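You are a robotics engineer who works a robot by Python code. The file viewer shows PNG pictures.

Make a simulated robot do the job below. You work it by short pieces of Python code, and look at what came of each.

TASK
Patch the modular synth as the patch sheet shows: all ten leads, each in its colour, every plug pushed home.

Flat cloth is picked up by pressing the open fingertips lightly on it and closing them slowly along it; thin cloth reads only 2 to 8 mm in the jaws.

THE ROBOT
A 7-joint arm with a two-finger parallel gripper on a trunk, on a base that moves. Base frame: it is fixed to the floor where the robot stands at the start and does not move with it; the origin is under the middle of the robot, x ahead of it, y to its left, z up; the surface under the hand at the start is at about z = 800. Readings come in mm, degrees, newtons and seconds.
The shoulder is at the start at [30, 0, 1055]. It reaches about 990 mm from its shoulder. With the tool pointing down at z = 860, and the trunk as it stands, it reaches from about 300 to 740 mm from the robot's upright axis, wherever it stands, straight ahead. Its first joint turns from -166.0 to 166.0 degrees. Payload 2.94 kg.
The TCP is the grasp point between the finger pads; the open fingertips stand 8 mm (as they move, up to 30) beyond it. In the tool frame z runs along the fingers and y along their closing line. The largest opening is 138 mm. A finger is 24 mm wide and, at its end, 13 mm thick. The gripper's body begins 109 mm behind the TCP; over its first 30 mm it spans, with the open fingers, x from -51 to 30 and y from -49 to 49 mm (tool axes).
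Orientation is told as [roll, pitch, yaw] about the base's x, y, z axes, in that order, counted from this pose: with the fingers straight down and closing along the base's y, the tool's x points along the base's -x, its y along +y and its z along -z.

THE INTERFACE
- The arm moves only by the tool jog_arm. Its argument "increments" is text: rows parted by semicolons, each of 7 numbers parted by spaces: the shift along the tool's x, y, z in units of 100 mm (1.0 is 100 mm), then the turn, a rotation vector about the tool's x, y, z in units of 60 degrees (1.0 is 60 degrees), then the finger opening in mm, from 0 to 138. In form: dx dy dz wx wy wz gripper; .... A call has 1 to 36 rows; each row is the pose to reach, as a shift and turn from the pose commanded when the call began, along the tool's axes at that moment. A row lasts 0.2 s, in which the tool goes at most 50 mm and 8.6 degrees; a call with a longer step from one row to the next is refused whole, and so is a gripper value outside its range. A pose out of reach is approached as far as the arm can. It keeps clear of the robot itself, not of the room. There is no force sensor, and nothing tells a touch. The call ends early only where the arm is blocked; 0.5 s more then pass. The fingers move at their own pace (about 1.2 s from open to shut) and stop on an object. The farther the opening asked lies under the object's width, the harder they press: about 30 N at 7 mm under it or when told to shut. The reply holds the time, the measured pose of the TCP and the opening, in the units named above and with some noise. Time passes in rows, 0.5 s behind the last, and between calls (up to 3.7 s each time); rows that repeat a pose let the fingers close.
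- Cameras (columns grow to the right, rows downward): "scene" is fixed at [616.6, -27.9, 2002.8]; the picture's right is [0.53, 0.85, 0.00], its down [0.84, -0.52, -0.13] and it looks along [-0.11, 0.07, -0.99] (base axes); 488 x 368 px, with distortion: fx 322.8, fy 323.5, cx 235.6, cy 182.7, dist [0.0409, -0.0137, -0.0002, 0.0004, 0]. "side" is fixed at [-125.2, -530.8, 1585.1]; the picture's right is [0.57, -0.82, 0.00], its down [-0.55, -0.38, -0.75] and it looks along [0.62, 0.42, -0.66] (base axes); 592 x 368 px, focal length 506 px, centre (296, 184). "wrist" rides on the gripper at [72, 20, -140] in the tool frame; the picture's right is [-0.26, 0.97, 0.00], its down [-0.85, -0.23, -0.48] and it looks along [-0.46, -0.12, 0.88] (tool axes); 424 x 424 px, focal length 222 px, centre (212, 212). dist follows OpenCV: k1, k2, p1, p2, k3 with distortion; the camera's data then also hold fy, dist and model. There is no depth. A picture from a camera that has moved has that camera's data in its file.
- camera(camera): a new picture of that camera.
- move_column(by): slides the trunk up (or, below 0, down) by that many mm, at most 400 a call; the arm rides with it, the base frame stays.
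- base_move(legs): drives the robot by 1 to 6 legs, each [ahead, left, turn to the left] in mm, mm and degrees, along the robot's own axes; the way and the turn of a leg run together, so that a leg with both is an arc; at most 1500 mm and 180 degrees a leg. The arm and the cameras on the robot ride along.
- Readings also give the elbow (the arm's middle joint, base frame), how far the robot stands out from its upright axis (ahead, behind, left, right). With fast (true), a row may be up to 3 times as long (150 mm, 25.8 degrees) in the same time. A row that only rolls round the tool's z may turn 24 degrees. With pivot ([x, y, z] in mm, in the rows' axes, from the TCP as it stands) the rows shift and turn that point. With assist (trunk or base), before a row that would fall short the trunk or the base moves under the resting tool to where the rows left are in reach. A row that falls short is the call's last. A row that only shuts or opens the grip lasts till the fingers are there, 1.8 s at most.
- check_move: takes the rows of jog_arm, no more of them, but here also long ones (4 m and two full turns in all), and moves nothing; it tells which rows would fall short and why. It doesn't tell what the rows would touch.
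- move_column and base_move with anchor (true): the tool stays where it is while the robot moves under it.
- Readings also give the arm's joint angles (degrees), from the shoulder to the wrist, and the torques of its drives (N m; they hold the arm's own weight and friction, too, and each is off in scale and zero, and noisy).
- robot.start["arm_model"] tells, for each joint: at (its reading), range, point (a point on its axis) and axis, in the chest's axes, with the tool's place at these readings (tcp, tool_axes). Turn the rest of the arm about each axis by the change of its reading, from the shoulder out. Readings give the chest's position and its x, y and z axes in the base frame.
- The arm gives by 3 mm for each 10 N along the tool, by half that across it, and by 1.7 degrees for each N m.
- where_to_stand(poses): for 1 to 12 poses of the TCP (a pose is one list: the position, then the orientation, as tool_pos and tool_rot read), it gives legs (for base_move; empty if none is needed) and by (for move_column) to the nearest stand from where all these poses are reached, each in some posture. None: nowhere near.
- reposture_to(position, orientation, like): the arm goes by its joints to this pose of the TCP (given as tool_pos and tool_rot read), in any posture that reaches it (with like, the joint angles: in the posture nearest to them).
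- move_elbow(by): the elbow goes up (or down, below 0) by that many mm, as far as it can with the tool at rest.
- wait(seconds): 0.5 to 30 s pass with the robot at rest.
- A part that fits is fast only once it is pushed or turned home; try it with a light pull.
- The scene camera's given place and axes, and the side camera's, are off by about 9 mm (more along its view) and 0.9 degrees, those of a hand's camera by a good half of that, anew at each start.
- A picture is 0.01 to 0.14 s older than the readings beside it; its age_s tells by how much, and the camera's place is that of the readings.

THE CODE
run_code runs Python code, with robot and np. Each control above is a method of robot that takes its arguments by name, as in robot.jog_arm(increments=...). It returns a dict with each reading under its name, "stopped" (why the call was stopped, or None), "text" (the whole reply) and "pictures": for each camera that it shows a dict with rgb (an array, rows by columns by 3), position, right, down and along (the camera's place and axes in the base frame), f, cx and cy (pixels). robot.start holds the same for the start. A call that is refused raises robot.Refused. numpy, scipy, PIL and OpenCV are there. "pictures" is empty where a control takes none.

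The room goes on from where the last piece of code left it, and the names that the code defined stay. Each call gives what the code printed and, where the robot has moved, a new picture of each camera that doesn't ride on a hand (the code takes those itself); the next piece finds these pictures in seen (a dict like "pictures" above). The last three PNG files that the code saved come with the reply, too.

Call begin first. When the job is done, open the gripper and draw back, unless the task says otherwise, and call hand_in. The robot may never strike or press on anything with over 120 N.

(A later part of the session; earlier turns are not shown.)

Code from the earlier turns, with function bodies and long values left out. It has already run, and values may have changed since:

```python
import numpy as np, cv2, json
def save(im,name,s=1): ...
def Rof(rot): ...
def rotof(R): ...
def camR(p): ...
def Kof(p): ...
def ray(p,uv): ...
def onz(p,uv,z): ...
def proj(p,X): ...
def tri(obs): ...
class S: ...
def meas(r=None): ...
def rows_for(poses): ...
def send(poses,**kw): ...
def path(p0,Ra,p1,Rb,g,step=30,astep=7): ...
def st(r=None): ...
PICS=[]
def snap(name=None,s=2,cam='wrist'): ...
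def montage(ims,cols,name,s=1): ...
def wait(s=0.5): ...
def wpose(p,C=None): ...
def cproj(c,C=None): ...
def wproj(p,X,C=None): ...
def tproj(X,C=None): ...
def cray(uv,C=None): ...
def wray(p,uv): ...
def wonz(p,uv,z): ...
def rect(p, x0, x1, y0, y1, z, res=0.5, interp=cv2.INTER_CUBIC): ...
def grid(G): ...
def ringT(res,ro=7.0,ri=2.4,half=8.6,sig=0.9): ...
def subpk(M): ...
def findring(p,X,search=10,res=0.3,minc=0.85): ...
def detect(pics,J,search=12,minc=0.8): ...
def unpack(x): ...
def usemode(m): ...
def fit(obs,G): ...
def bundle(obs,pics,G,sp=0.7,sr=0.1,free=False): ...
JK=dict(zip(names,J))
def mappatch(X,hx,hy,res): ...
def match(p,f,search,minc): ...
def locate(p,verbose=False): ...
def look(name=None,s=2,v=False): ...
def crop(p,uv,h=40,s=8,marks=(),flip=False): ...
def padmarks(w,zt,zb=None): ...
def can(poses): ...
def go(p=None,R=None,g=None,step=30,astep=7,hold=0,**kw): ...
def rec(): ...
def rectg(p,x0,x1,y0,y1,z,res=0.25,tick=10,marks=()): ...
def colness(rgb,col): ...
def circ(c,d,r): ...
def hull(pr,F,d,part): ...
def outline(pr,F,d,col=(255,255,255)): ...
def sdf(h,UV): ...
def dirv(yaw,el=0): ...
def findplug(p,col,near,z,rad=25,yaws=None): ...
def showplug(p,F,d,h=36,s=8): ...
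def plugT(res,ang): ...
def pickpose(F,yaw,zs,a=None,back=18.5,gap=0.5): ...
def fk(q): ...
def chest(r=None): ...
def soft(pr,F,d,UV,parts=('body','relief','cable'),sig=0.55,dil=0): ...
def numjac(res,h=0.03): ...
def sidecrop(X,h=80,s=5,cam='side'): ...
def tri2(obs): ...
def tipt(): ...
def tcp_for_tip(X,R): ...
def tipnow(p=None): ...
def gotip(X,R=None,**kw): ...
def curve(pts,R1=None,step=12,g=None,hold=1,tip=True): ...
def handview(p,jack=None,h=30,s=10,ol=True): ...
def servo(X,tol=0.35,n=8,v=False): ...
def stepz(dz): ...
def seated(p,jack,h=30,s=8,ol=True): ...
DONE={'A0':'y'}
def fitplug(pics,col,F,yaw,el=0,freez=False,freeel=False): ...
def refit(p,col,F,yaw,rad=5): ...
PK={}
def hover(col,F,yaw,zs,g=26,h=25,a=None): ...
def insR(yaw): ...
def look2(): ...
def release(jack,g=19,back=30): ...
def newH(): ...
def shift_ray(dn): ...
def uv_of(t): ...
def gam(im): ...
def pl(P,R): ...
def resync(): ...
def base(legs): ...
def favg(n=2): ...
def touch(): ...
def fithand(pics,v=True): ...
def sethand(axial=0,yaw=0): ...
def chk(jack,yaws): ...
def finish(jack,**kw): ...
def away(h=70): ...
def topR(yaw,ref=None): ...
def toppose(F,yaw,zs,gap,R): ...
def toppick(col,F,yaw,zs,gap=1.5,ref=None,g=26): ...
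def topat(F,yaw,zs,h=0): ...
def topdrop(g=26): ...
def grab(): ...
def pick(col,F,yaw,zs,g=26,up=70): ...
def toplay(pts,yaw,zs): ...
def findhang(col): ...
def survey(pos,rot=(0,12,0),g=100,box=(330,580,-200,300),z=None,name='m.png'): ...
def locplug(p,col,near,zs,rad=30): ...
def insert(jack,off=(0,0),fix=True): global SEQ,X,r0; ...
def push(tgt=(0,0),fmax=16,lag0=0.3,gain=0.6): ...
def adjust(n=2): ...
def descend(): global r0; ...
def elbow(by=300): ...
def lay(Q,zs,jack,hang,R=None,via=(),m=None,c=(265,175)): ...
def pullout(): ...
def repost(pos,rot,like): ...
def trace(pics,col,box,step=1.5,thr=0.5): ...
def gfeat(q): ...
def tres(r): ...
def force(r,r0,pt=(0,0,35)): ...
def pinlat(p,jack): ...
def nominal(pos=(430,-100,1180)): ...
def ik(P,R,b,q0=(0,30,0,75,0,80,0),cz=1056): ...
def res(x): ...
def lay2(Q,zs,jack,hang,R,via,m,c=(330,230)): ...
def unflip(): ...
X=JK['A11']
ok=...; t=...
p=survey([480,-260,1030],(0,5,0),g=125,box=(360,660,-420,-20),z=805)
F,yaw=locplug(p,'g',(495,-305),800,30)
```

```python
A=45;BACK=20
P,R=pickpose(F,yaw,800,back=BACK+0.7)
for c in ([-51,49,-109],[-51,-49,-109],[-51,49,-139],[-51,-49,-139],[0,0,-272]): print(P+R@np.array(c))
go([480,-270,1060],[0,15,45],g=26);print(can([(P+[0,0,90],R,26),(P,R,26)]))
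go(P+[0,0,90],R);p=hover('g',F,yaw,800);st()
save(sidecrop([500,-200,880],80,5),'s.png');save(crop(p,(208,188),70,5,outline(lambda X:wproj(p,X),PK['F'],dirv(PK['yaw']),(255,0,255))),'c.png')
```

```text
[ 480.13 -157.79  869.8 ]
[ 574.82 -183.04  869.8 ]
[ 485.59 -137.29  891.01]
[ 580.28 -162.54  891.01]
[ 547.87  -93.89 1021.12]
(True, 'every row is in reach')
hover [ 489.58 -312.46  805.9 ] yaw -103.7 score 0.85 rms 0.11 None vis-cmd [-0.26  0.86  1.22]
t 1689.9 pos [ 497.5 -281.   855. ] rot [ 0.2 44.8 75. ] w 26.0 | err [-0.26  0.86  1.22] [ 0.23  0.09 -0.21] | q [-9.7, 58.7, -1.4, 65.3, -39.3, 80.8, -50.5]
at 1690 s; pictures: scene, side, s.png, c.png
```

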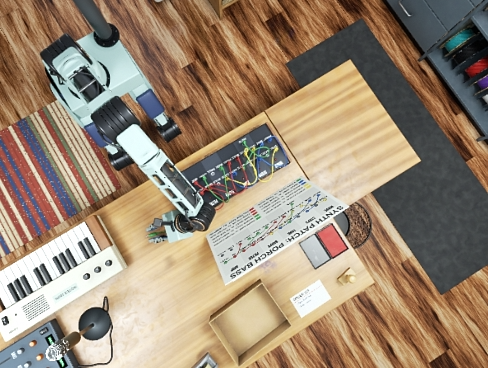

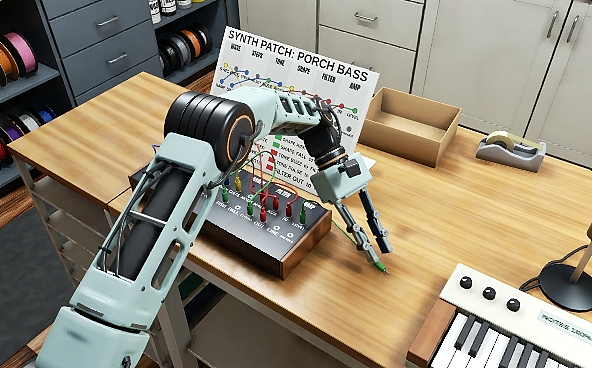

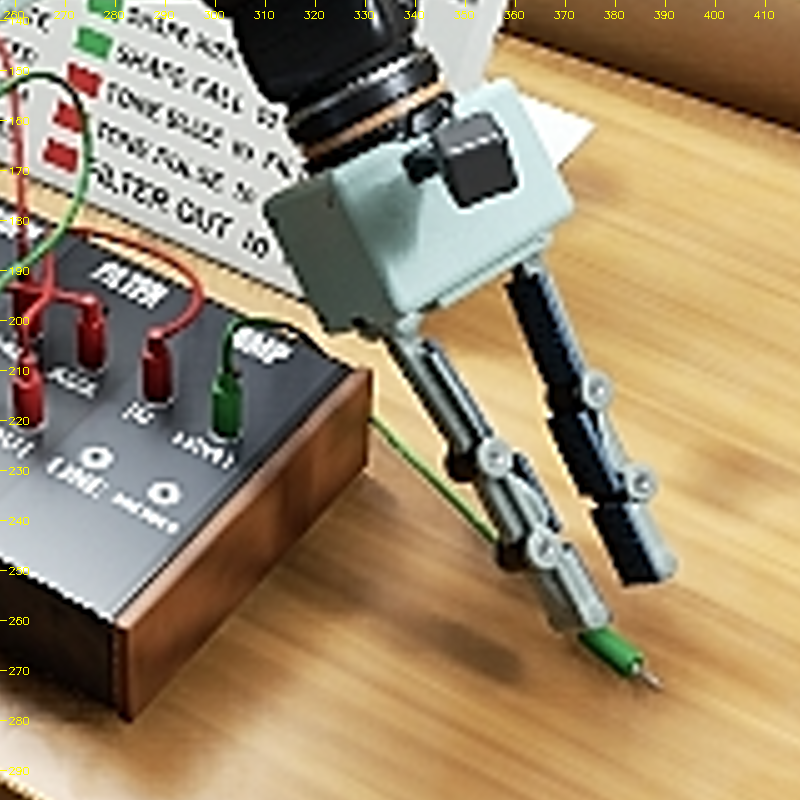

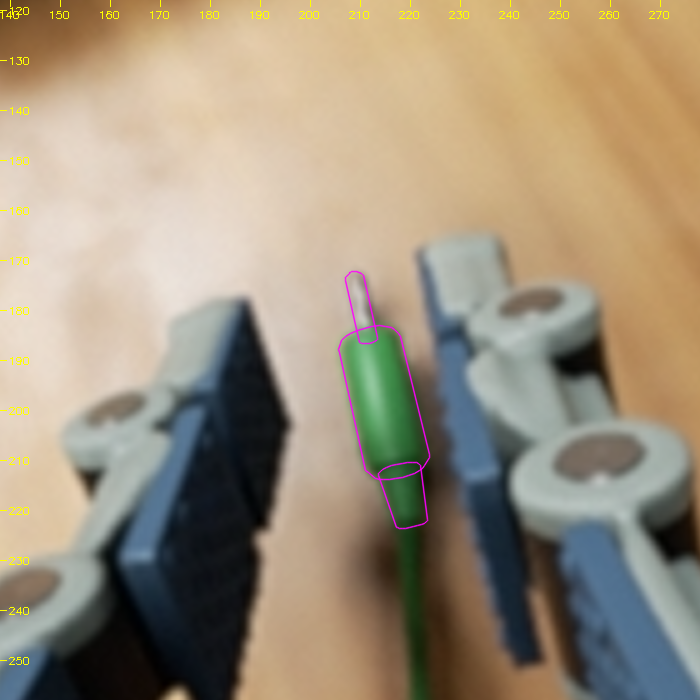

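```python
descend();grab();st()
```

```text
touch 5: corner-zs 0.82 Ft [ 7.56  1.43 39.93] dt [ 0.71 -0.02  0.71] back 20.8 score 0.84 rms 0.13 F [-0.61  0.    4.83] loc None
touch 4: corner-zs 0.85 Ft [ 5.81 -1.7  38.04] dt [0.71 0.01 0.7 ] back 18.3 score 0.80 rms 0.17 F [0.42 1.35 4.85] loc None
touch 2: corner-zs 0.79 Ft [ 7.53 -0.45 39.84] dt [ 0.71 -0.01  0.71] back 20.8 score 0.82 rms 0.15 F [-0.09 -0.31  2.6 ] loc None
width 12.1 F [ 0.22 -0.12 -0.33]
hand fit: axial 1.06 yaw 1.61 tip y 0.74 rms 1.14
t 1706.7 pos [ 497.2 -279.4  849.6] rot [ 0.  44.9 73.6] w 12.1 | err [-1.68 -0.09  0.92] [ 0.1  -0.03 -0.18] | q [-9.8, 60.0, -1.7, 63.6, -38.7, 81.6, -49.9]
at 1707 s; pictures: scene, side, c.png
```

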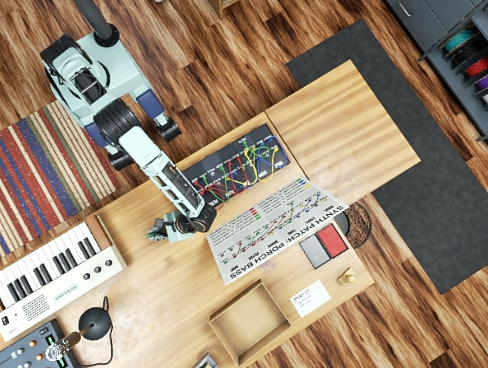

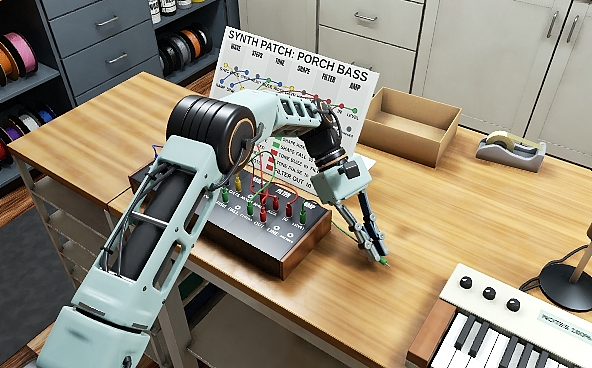

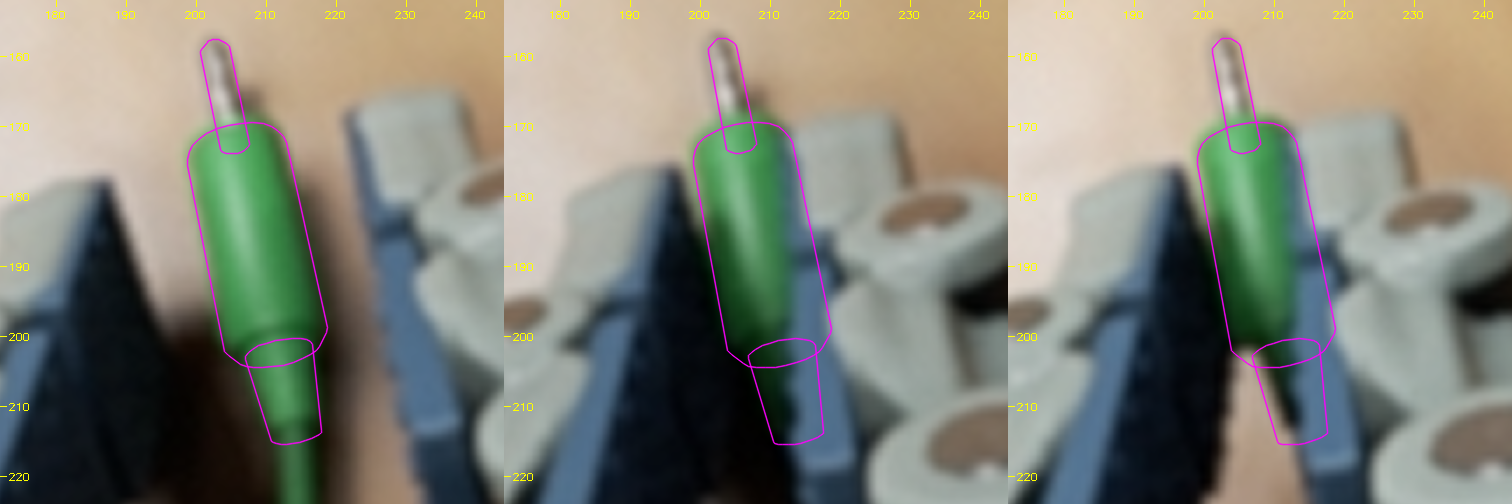

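```python
sethand(0.8,1.3);X=JK['B7'];ss=[]
curve([[505,-305,880]],step=6)
curve([[525,-280,930],[520,-250,965]],Rof([0,-10,45]),step=6);ss.append(sidecrop([490,-120,900],80,4));ss.append(sidecrop([490,-120,900],40,8,'scene'))
curve([[470,-200,975],[430,-150,975]],insR(15),step=6);chk('B7',[-5,0,5]);ss.append(sidecrop([490,-120,900],40,8,'scene'));st()
montage(ss,3,'s.png');p=look(v=True);save(p['rgb'],'w.png',2);save(gam(handview(p)),'c.png')
```

```text
B7 -5 would fall short: row 1 (row 1: the arm would meet the robot's body; short by 85.0 mm and 11.0 degrees; another posture of the arm reaches the last po
B7 0 would fall short: row 1 (row 1: the arm would meet the robot's body; short by 81.0 mm and 8.0 degrees; another posture of the arm reaches the last pos
B7 5 would fall short: row 1 (row 1: the arm would meet the robot's body; short by 70.0 mm and 5.0 degrees; another posture of the arm reaches the last pos
t 1720.0 pos [ 408.5 -156.5 1022.8] rot [ -2.2 -45.   16.6] w 12.1 | err [ 0.77 -1.12 -0.44] [-0.27  0.01  0.04] | q [-33.8, -4.1, -33.7, 134.3, 56.2, 9.0, -68.9]
locate n 25 res 0.13 corr [-0.67 -0.15  0.05 -0.04  0.01  0.03]
at 1720 s; pictures: scene, side, s.png, w.png, c.png
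```

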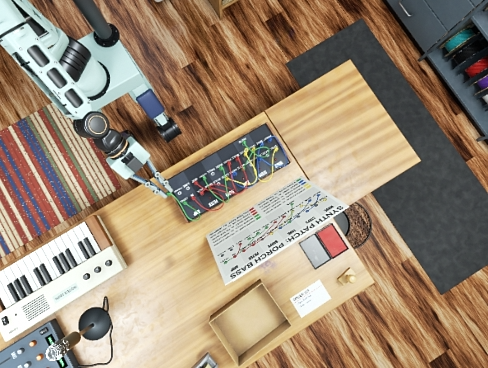

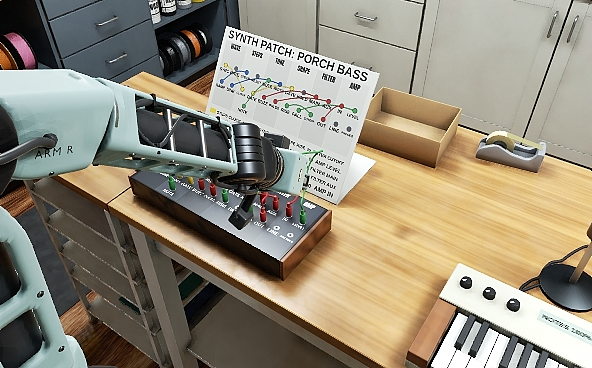

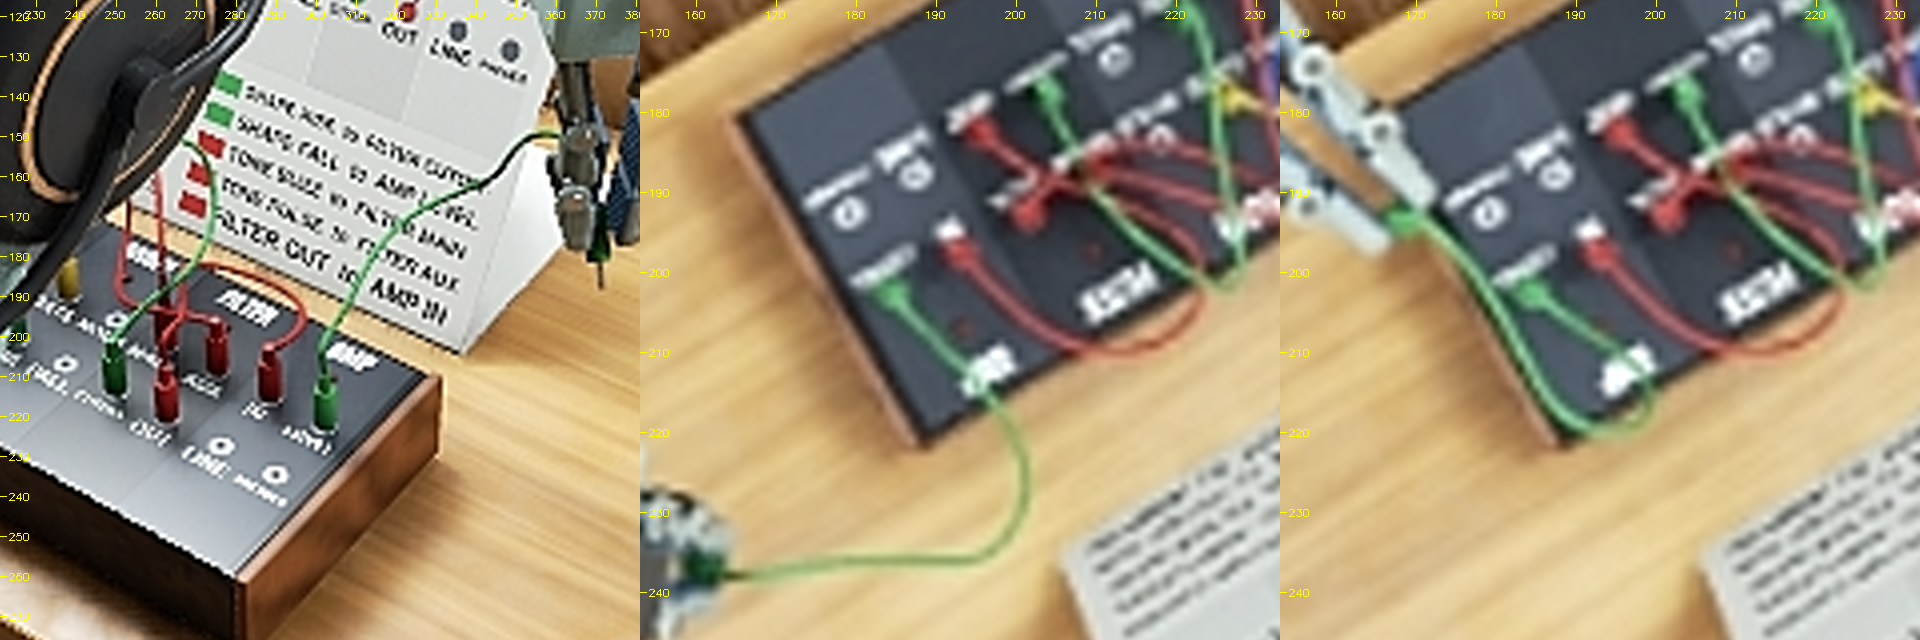

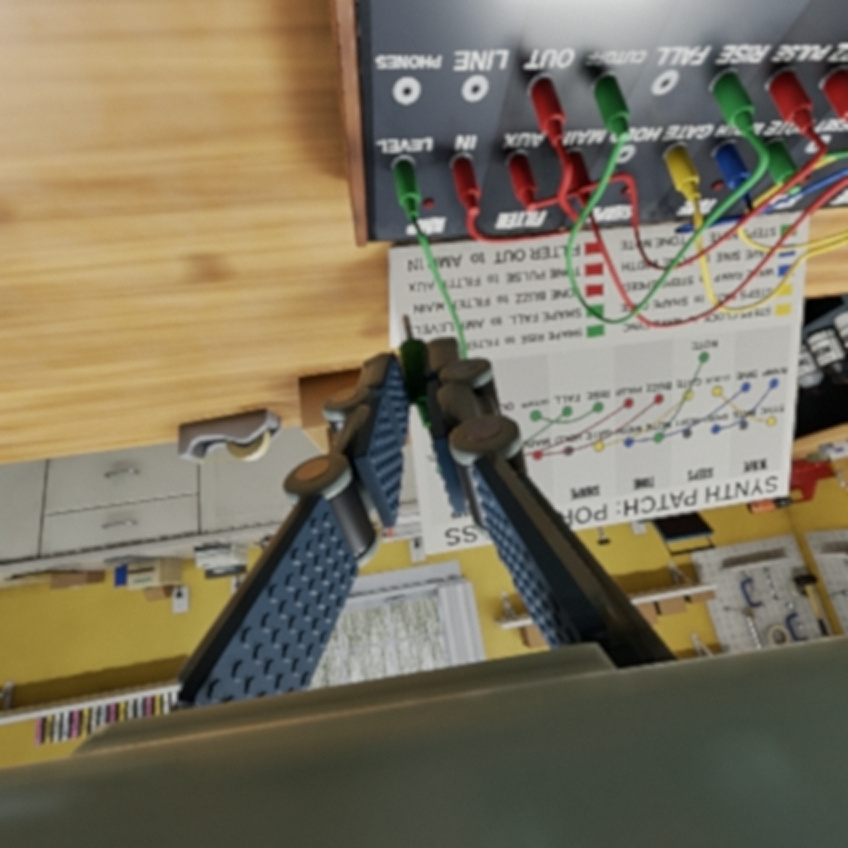

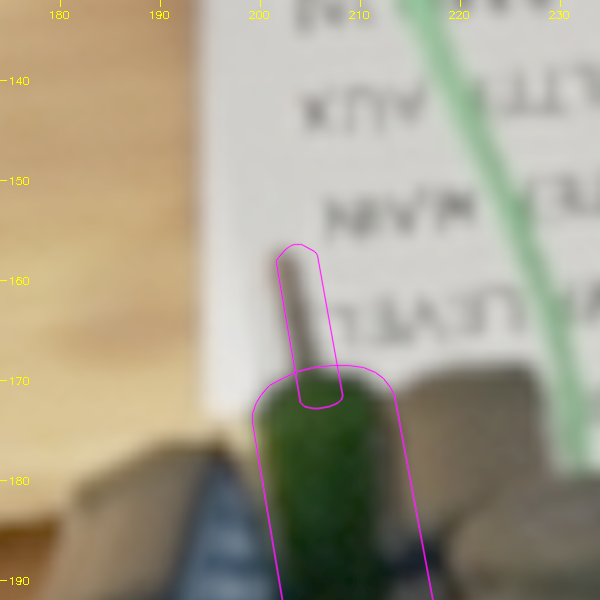

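```python
sethand(0.5,0.2)
base([[-70,40,0]]);wait(1);st();print(tipnow())
chk('B7',[-5,0,5])
pts=[[412,-90,960],[412,-30,950],[418,1,940],X+[0,0,60],X+[0,0,22],X+[0,0,-22]]
print(can([(tcp_for_tip(q_,insR(0)),insR(0),0) for q_ in pts]))
```

```text
None [-178.1, -160.8, 0.3] [336.9, -118.1, 1023.9] [-2.2, -45.0, 16.6] [-180.6, -160.6, 1056.2]
t 1722.8 pos [ 336.5 -117.9 1023.8] rot [ -2.2 -45.   16.6] w 12.1 | err [-0.1  0.1  0. ] [0. 0. 0.] | q [-33.8, -4.1, -33.6, 134.3, 56.0, 9.1, -68.7]
[ 359.04 -113.5   975.84]
B7 -5 every row is in reach
B7 0 every row is in reach
B7 5 every row is in reach
(True, 'every row is in reach')
at 1723 s; pictures: scene, side
```

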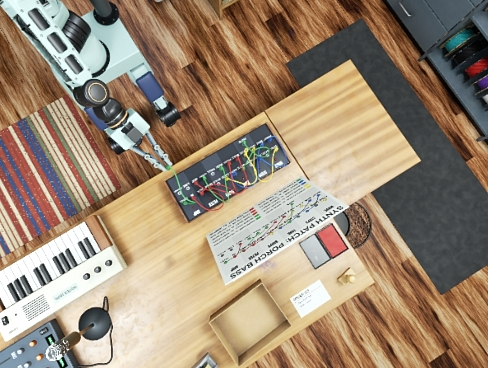

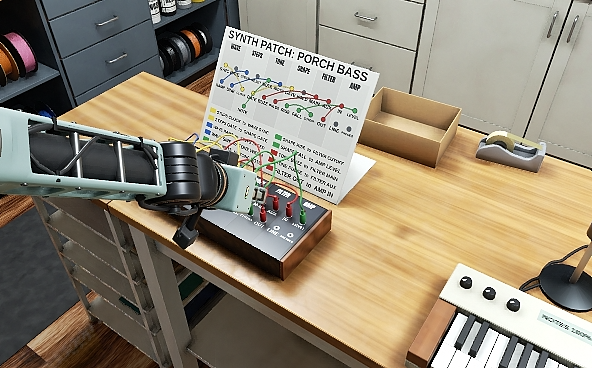

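```python
curve([[400,-80,965],[405,-30,955],[415,1,940]],insR(0),step=6);p=look(v=True);print(tipnow(p),tipnow());st()
e=(tipnow(p)-tipnow())*[1,1,0]
curve([X+[-2,0,55]-e,X+[0,0,22]-e],step=5);wait(0.5)
p=look(v=True);st();save(p['rgb'],'w.png',2);save(gam(handview(p,'B7')),'c.png');montage([sidecrop([450,-40,890],60,6),sidecrop([450,-40,890],40,9,'scene')],2,'s.png')
```

```text
locate n 38 res 0.12 corr [-0.06 -0.74 -0.17  0.01 -0.   -0.01]
[414.33   2.8  939.32] [415.   1. 940.]
t 1728.2 pos [391.4   3.9 987.4] rot [ -0.4 -45.2   0.4] w 12.1 | err [-0.69  2.56 -0.55] [-0.08 -0.1   0.12] | q [-80.1, 25.1, -65.3, 122.1, 46.7, 5.9, -18.8]
locate n 32 res 0.11 corr [ 1.48 -0.05 -0.68 -0.03  0.   -0.05]
t 1731.6 pos [400.3   0.1 927.7] rot [ -0.3 -45.2   0.4] w 12.1 | err [-1.48  0.48 -0.22] [-0.01 -0.1   0.19] | q [-54.4, 24.6, -35.6, 123.2, 43.8, -7.0, -18.6]
at 1732 s; pictures: scene, side, w.png, c.png, s.png
```

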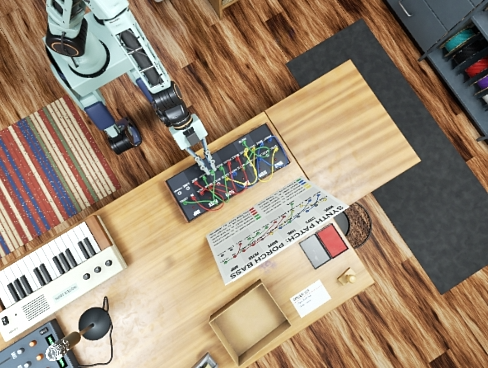

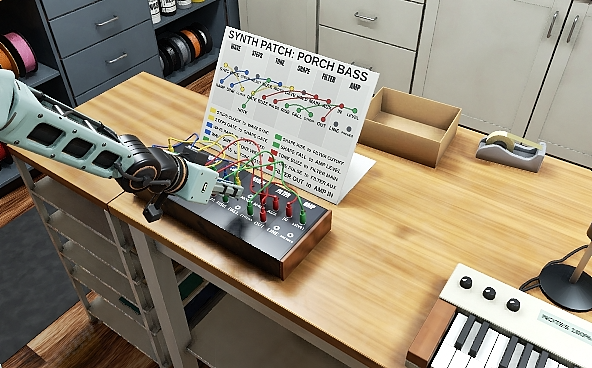

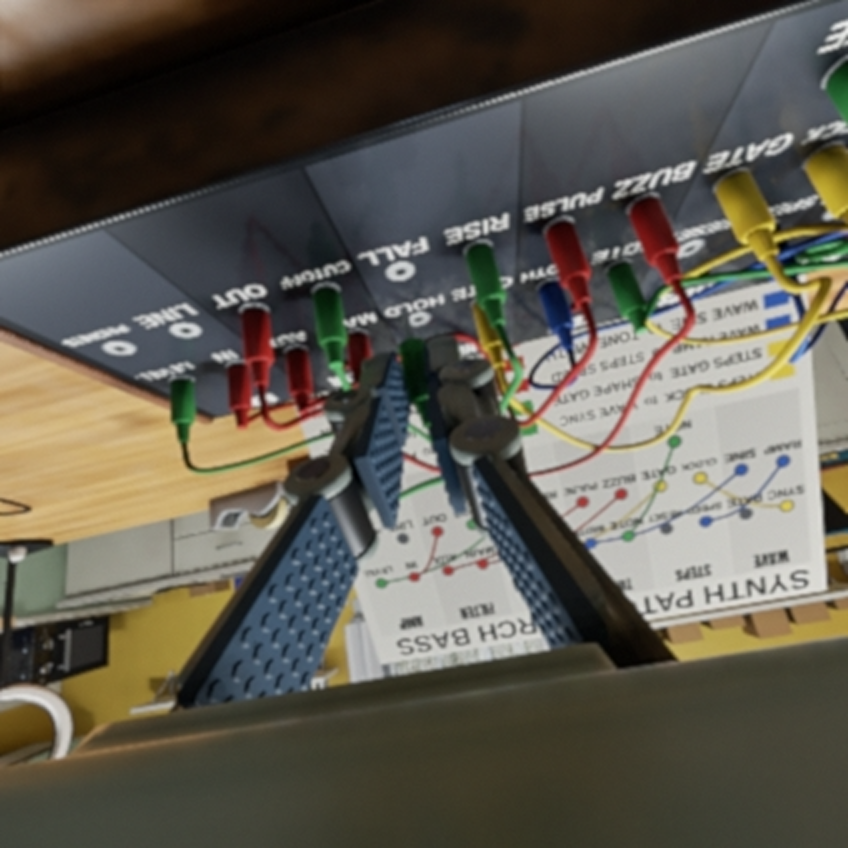

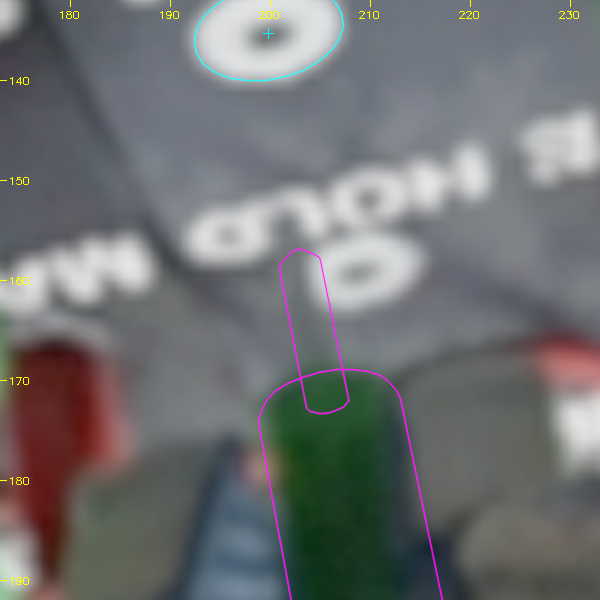

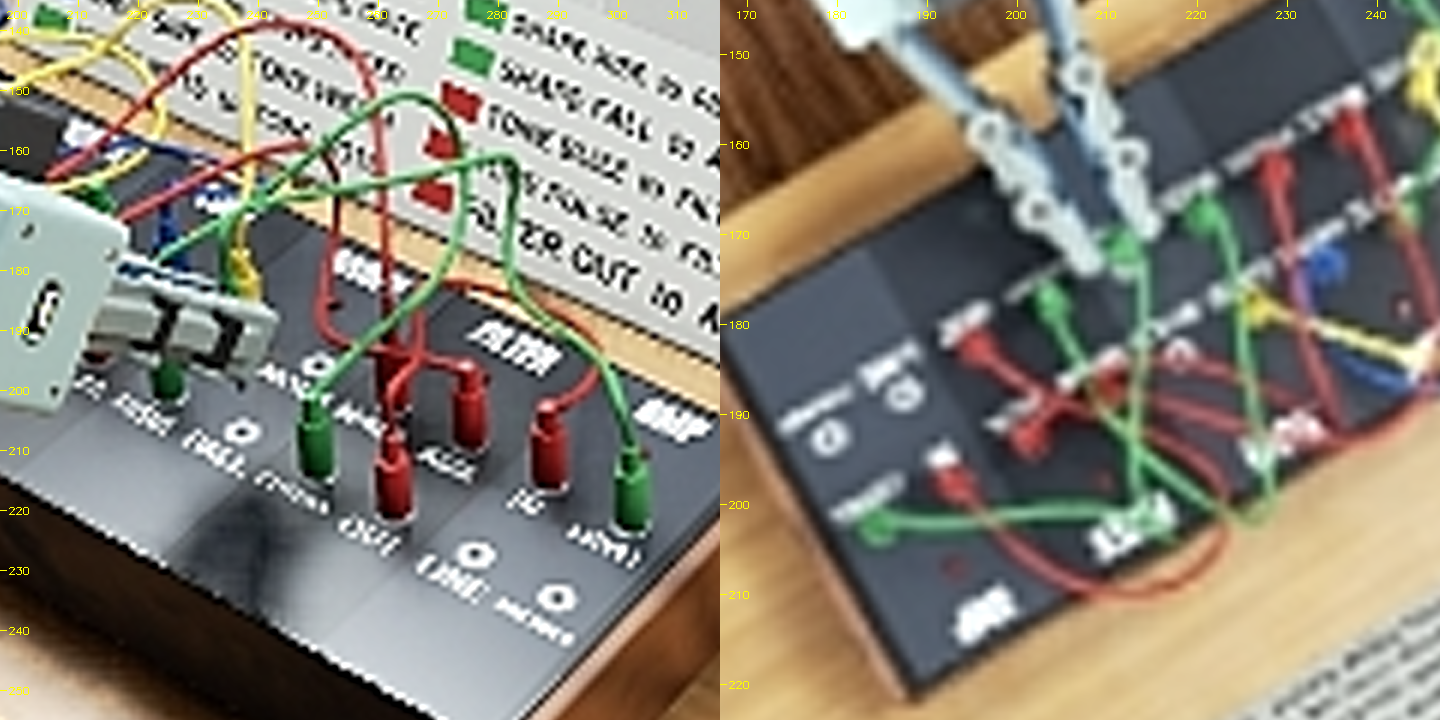

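```python
print(finish('B7'));st()
```

```text
pin lateral -0.56 dip 130 [-0.19  0.4   1.61] n 26
after fix (np.float64(0.13914896180150757), np.float64(130.48462931315103)) [-0.19 -0.28  1.62]
entry [[-0.2, -1.5, 0.3, 1.9, 0.2], [0.3, -0.6, -1.0, 0.9, -0.2], [-0.2, -0.2, -0.9, -0.6, 0.7], [-0.0, -0.2, -1.6, 2.2, 0.7], [0.0, -0.2, -2.2, 0.7, 1.0], [0.0, -0.2, -2.8, 3.4, 1.2]]
u 0.0 0.0 -0.0 -0.0 0.0 0.0 -0.0 -0.1 0.0 0.0 0.3 0.4 0.4 0.5 0.5 0.5 0.6
v -0.2 -0.2 -0.2 -0.2 -0.2 -0.2 -0.3 -0.3 -0.3 -0.4 -0.4 -0.5 -0.5 -0.5 -0.5 -0.5 -0.5
depth -3.2 -4.1 -5.6 -5.6 -6.7 -7.5 -7.5 -7.8 -8.8 -8.9 -9.4 -12.5 -12.6 -13.3 -13.3 -13.3 -13.3
Fz 4 4 5 2 3 5 8 10 10 10 12 9 11 12 11 15 16
last [  0.56  -0.46 -13.29   1.83  -0.22  16.12   7.69] w 12.1 OK
after release F [ 1.18  0.26 -0.61]
True
t 1747.6 pos [378.4   0.2 912. ] rot [ -0.4 -44.9   0.4] w 18.4 | err [ 0.92 -0.58 -0.6 ] [-0.08  0.2   0.12] | q [-52.9, 23.4, -31.5, 127.6, 43.0, -11.4, -17.1]
at 1748 s; pictures: scene, side, c.png, w.png
```

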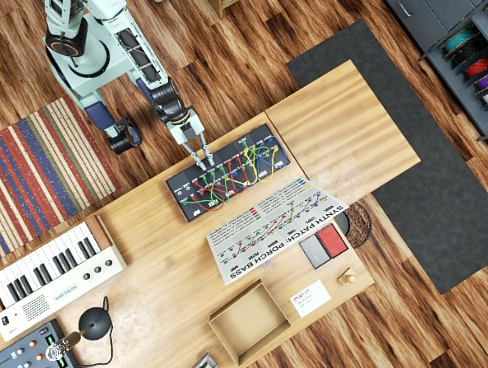

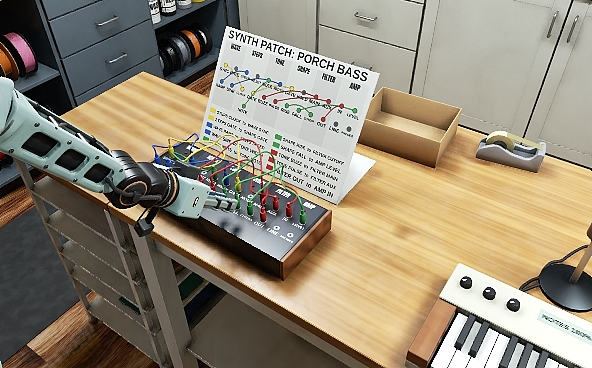

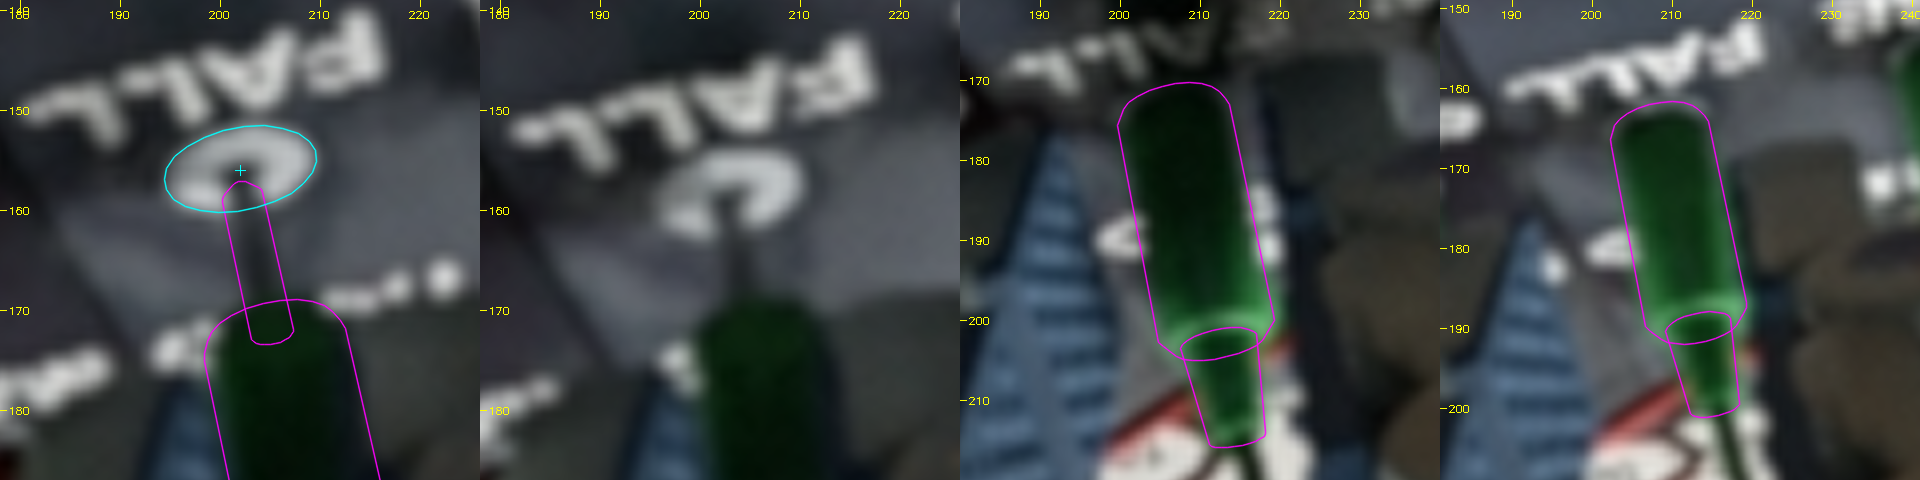

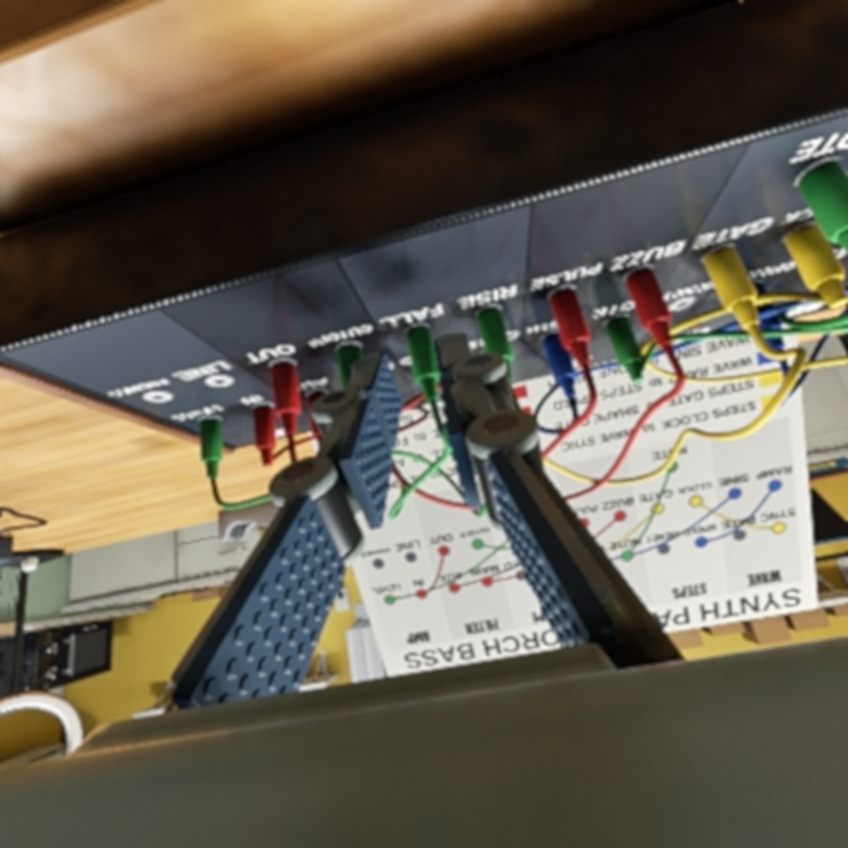

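```python
A=50;BACK=18.8
go(S.p-S.R[:,2]*30+[0,0,15],step=10);go([350,0,1000],[0,-30,0],step=12);st()
VP=[]
for y in (-110,-40,30):
    go([360,y,985],[0,-25,0],g=120,hold=3,step=15);VP.append(look(v=True))
for y in (100,170,235):
    go([350,y,1010],[0,-22,0],g=120,hold=3,step=15);VP.append(look(v=True))
st();print(DONE)
montage([cv2.resize(np.ascontiguousarray(q['rgb'][::-1,::-1][100:380]),None,fx=1.5,fy=1.5,interpolation=cv2.INTER_CUBIC) for q in VP],3,'w.png')
```

```text
t 1750.4 pos [350.3   0.4 997.9] rot [ -0.2 -30.    0. ] w 18.4 | err [ 0.3  0.4 -2.1] [-0.17 -0.   -0.1 ] | q [-89.0, 34.7, -84.7, 115.6, 47.8, 37.1, -17.8]
locate n 25 res 0.12 corr [-0.26  0.42  0.9   0.   -0.03 -0.01]
locate n 24 res 0.09 corr [ 1.46  0.48 -0.06  0.04 -0.02 -0.04]
locate n 31 res 0.10 corr [ 0.46  0.01 -0.36  0.02  0.   -0.01]
locate n 23 res 0.11 corr [-0.12 -1.03  0.28 -0.04  0.02 -0.03]
locate n 24 res 0.12 corr [ 0.25 -0.39 -0.71 -0.03  0.05 -0.02]
locate n 16 res 0.18 corr [ 0.36  0.1  -0.4   0.05  0.03 -0.01]
t 1761.2 pos [ 349.5  235.7 1010. ] rot [  0.1 -22.3   0. ] w 120.0 | err [-0.5  0.7  0. ] [ 0.09 -0.3   0.04] | q [-83.9, 53.4, -75.3, 77.5, 45.7, 64.4, 14.6]
{'A0': 'y', 'B2': 'y', 'B0': 'b', 'A2': 'b', 'A5': 'b', 'B1': 'b', 'C': 'g', 'A4': 'g', 'A6': 'y', 'B3': 'y', 'B4': 'r', 'A8': 'r', 'B5': 'r', 'A9': 'r', 'B6': 'g', 'B8': 'g', 'B9': 'r', 'A10': 'r', 'A11': 'g', 'B7': 'g'}
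at 1761 s; pictures: scene, side, w.png
```

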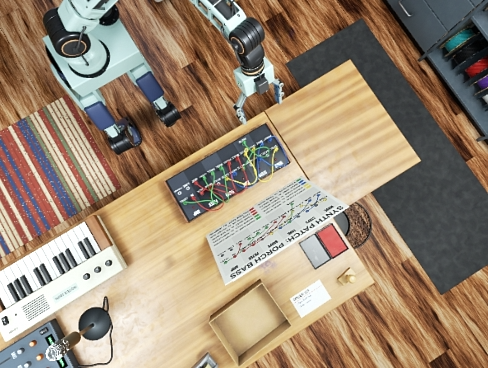

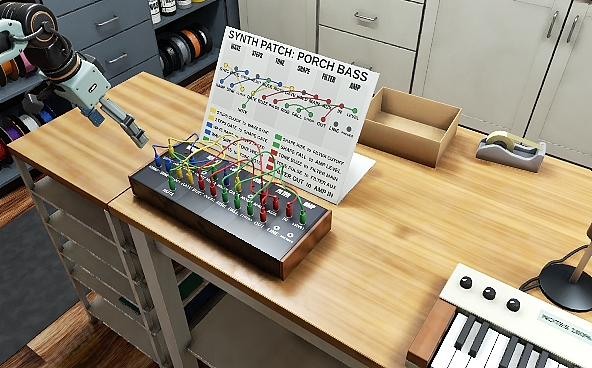

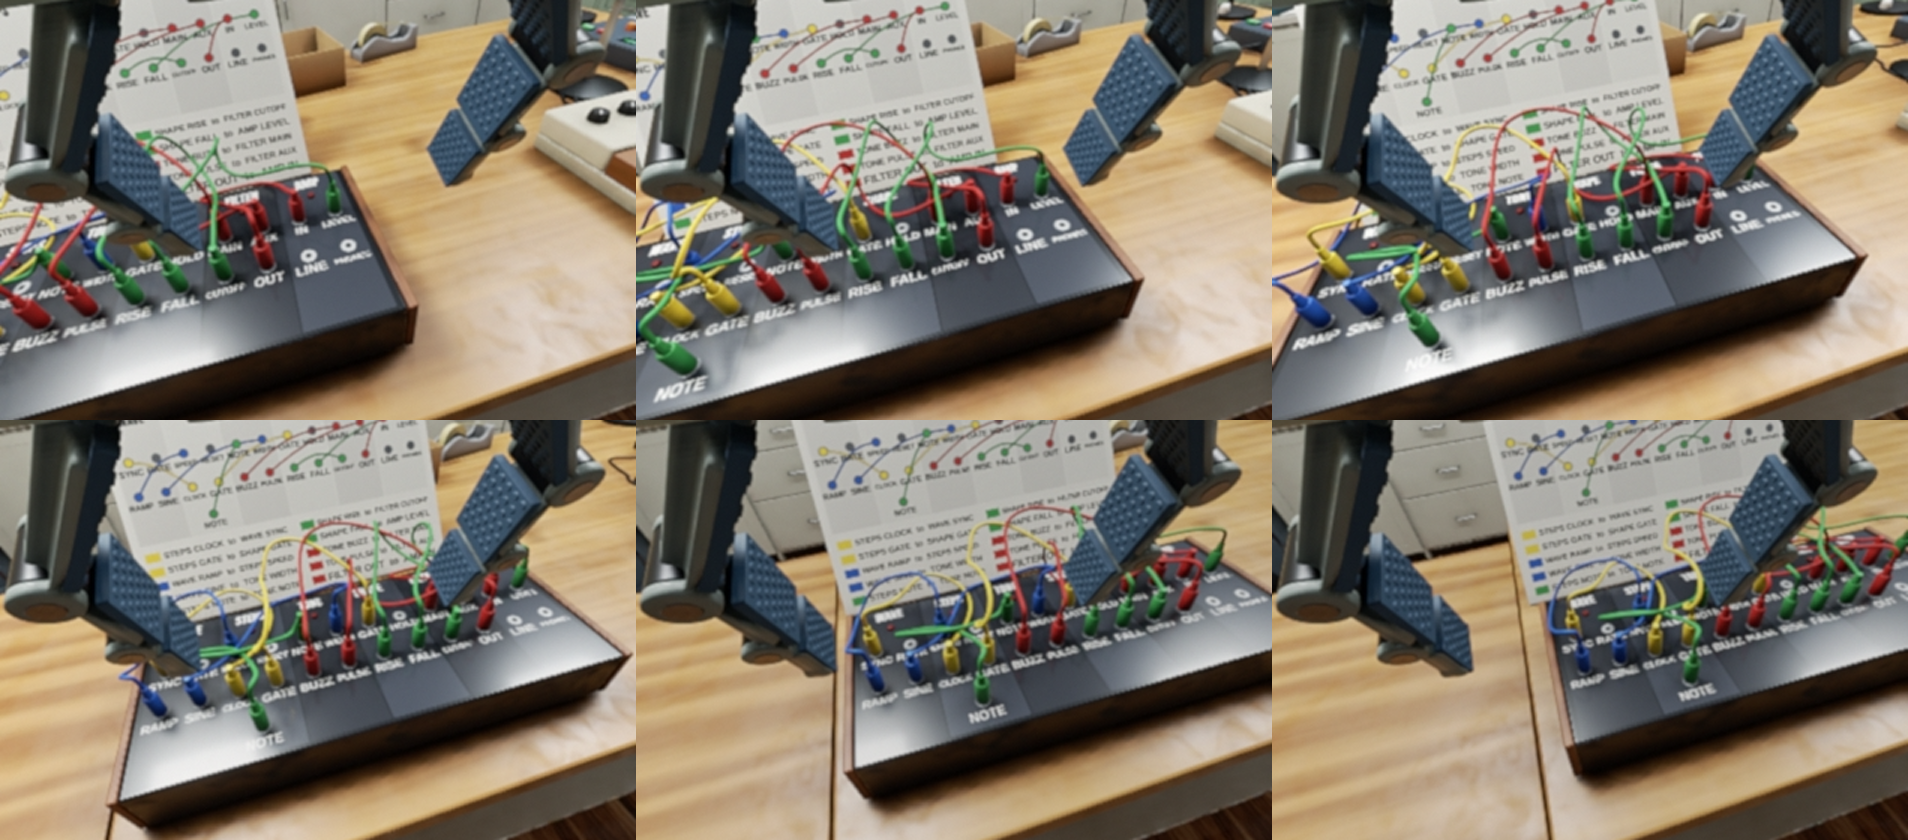

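```python
def best_view(j):
    F_=JK[j];d=np.array([0,0,-1.]);bs=[]
    for q in VP+PICS[-30:]:
        if q['cam']!='wrist' or not q.get('loc'): continue
        pts=np.array([F_+[0,0,z] for z in np.linspace(3,36,10)]);uv=wproj(q,pts)
        if (uv<8).any() or (uv>415).any(): continue
        c=colness(q['rgb'],DONE[j])[uv[:,1].round().astype(int),uv[:,0].round().astype(int)]
        L=np.linalg.norm(uv[0]-uv[-1]);bs.append((c.mean()**2*min(L,32),q['id']))
    return PICS[max(bs)[1]]
def tile(j,q=None):
    q=q or best_view(j);F_=JK[j];d=np.array([0,0,-1.]);pr=lambda X:wproj(q,X)
    im=crop(q,pr(F_+[0,0,18]),24,8,outline(pr,F_,d,(255,0,255))[:2],flip=True);im=np.ascontiguousarray(gam(im));cv2.putText(im,j+' '+DONE[j],(6,26),0,0.9,(255,255,255),2);return im
names=['B%d'%i for i in range(10)]
montage([tile(j) for j in names],5,'c.png')
montage([tile(j) for j in ['A0','A2','A4','A5','A6','A8','A9','A10','A11','C']],5,'s.png')
```

```text
at 1761 s; pictures: c.png, s.png
```

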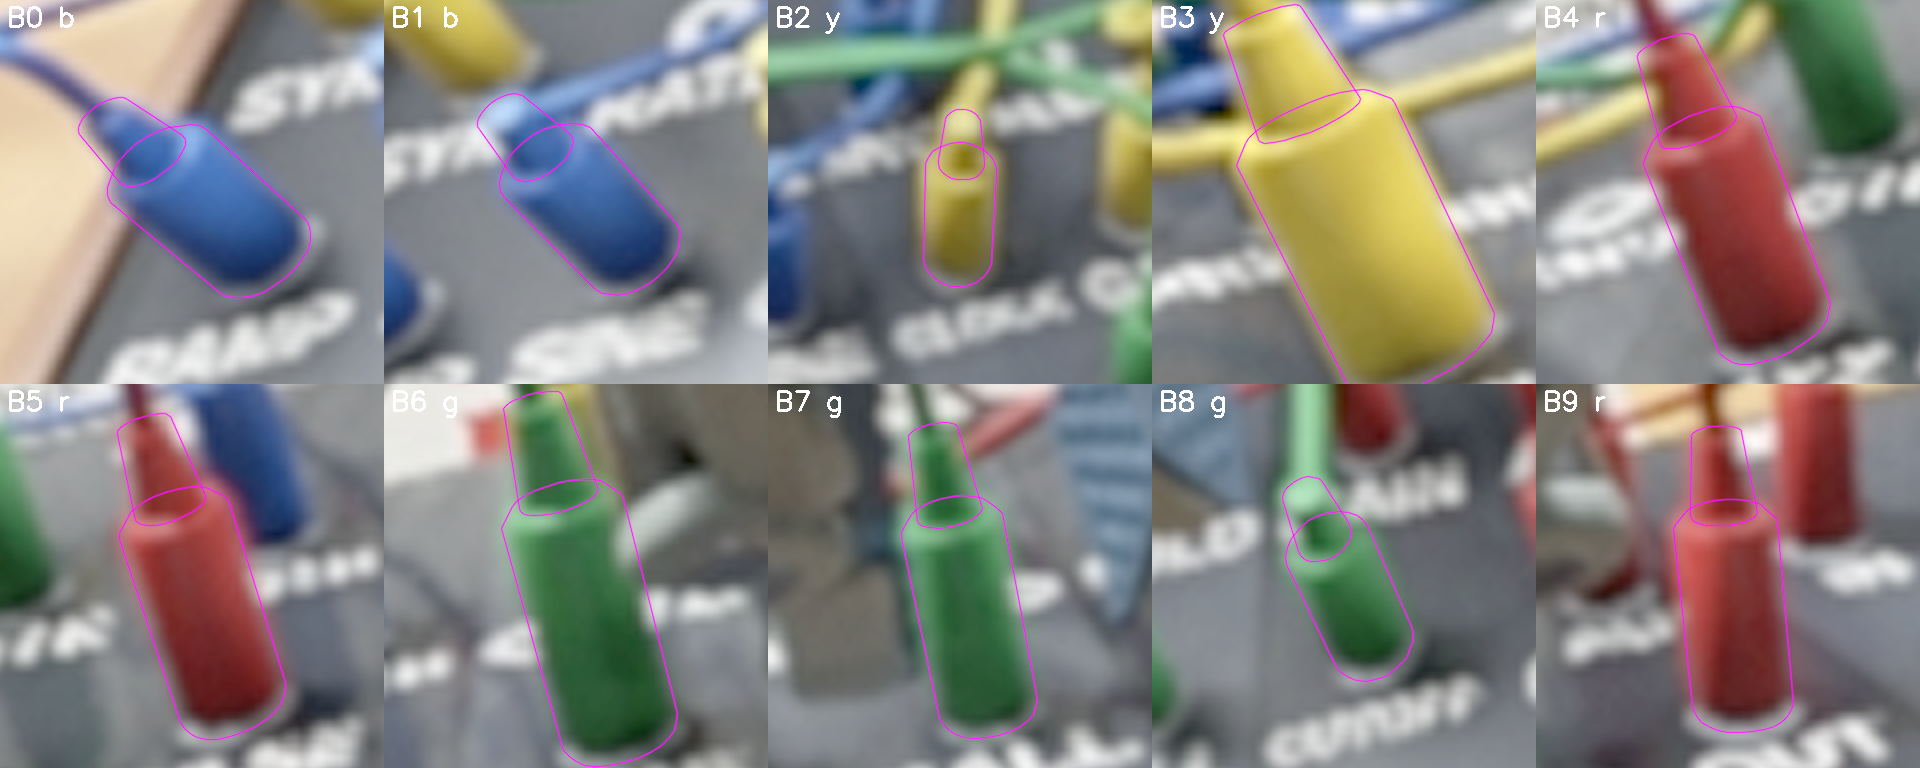

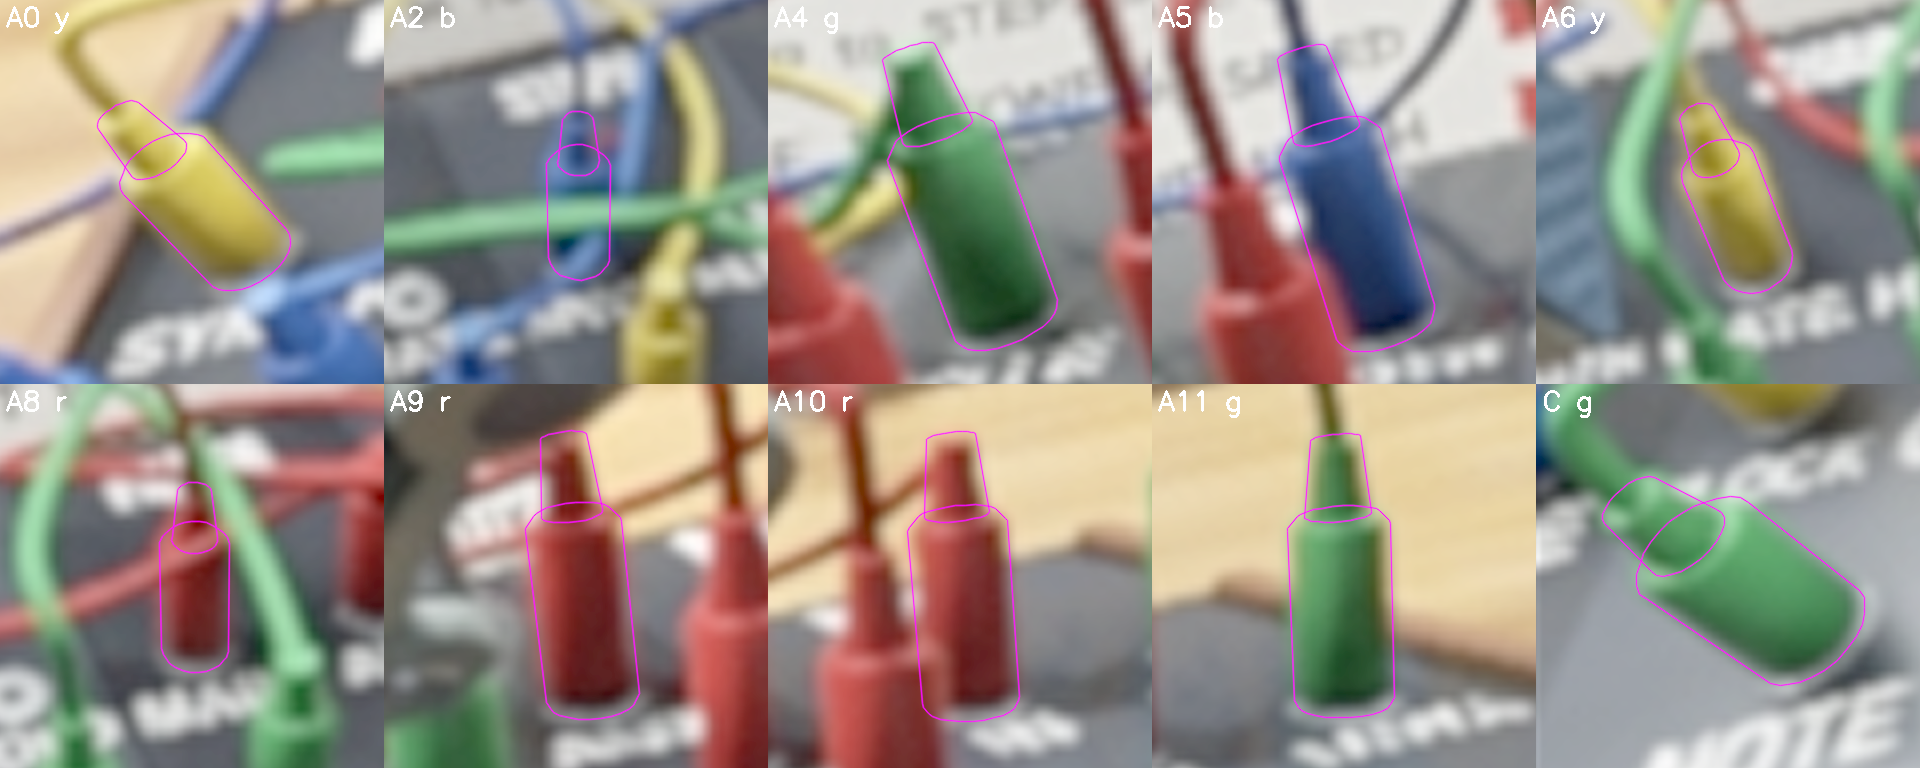

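```python
a2=[tile('A2',q) for q in (VP[3],VP[5])]
go([340,120,1090],[0,-35,0],g=130,hold=2);go([380,60,1120],[0,-50,0],g=130,hold=3);q=snap()
save(np.ascontiguousarray(q['rgb'][::-1,::-1]),'w.png',3)
go([330,-60,1200],[0,-30,0],g=130);st()
s1=snap(cam='side');s0=robot.start['pictures']['side'];c1=snap(cam='scene');c0=robot.start['pictures']['scene']
a2.append(cv2.resize(crop(s1,proj(s1,JK['A2']+[0,0,18])[0],16,12),(384,384)))
montage(a2,3,'c.png')
montage([np.hstack([s0['rgb'],c0['rgb']]),np.hstack([s1['rgb'],c1['rgb']])],1,'s.png',1.6)
```

```text
t 1765.8 pos [ 328.5  -57.6 1200.6] rot [  0.3 -30.    0.2] w 129.5 | err [-1.5  2.4  0.6] [0.26 0.   0.35] | q [-96.8, 32.6, -113.8, 97.4, 39.2, 67.6, -18.7]
at 1766 s; pictures: scene, side, w.png, c.png, s.png
```

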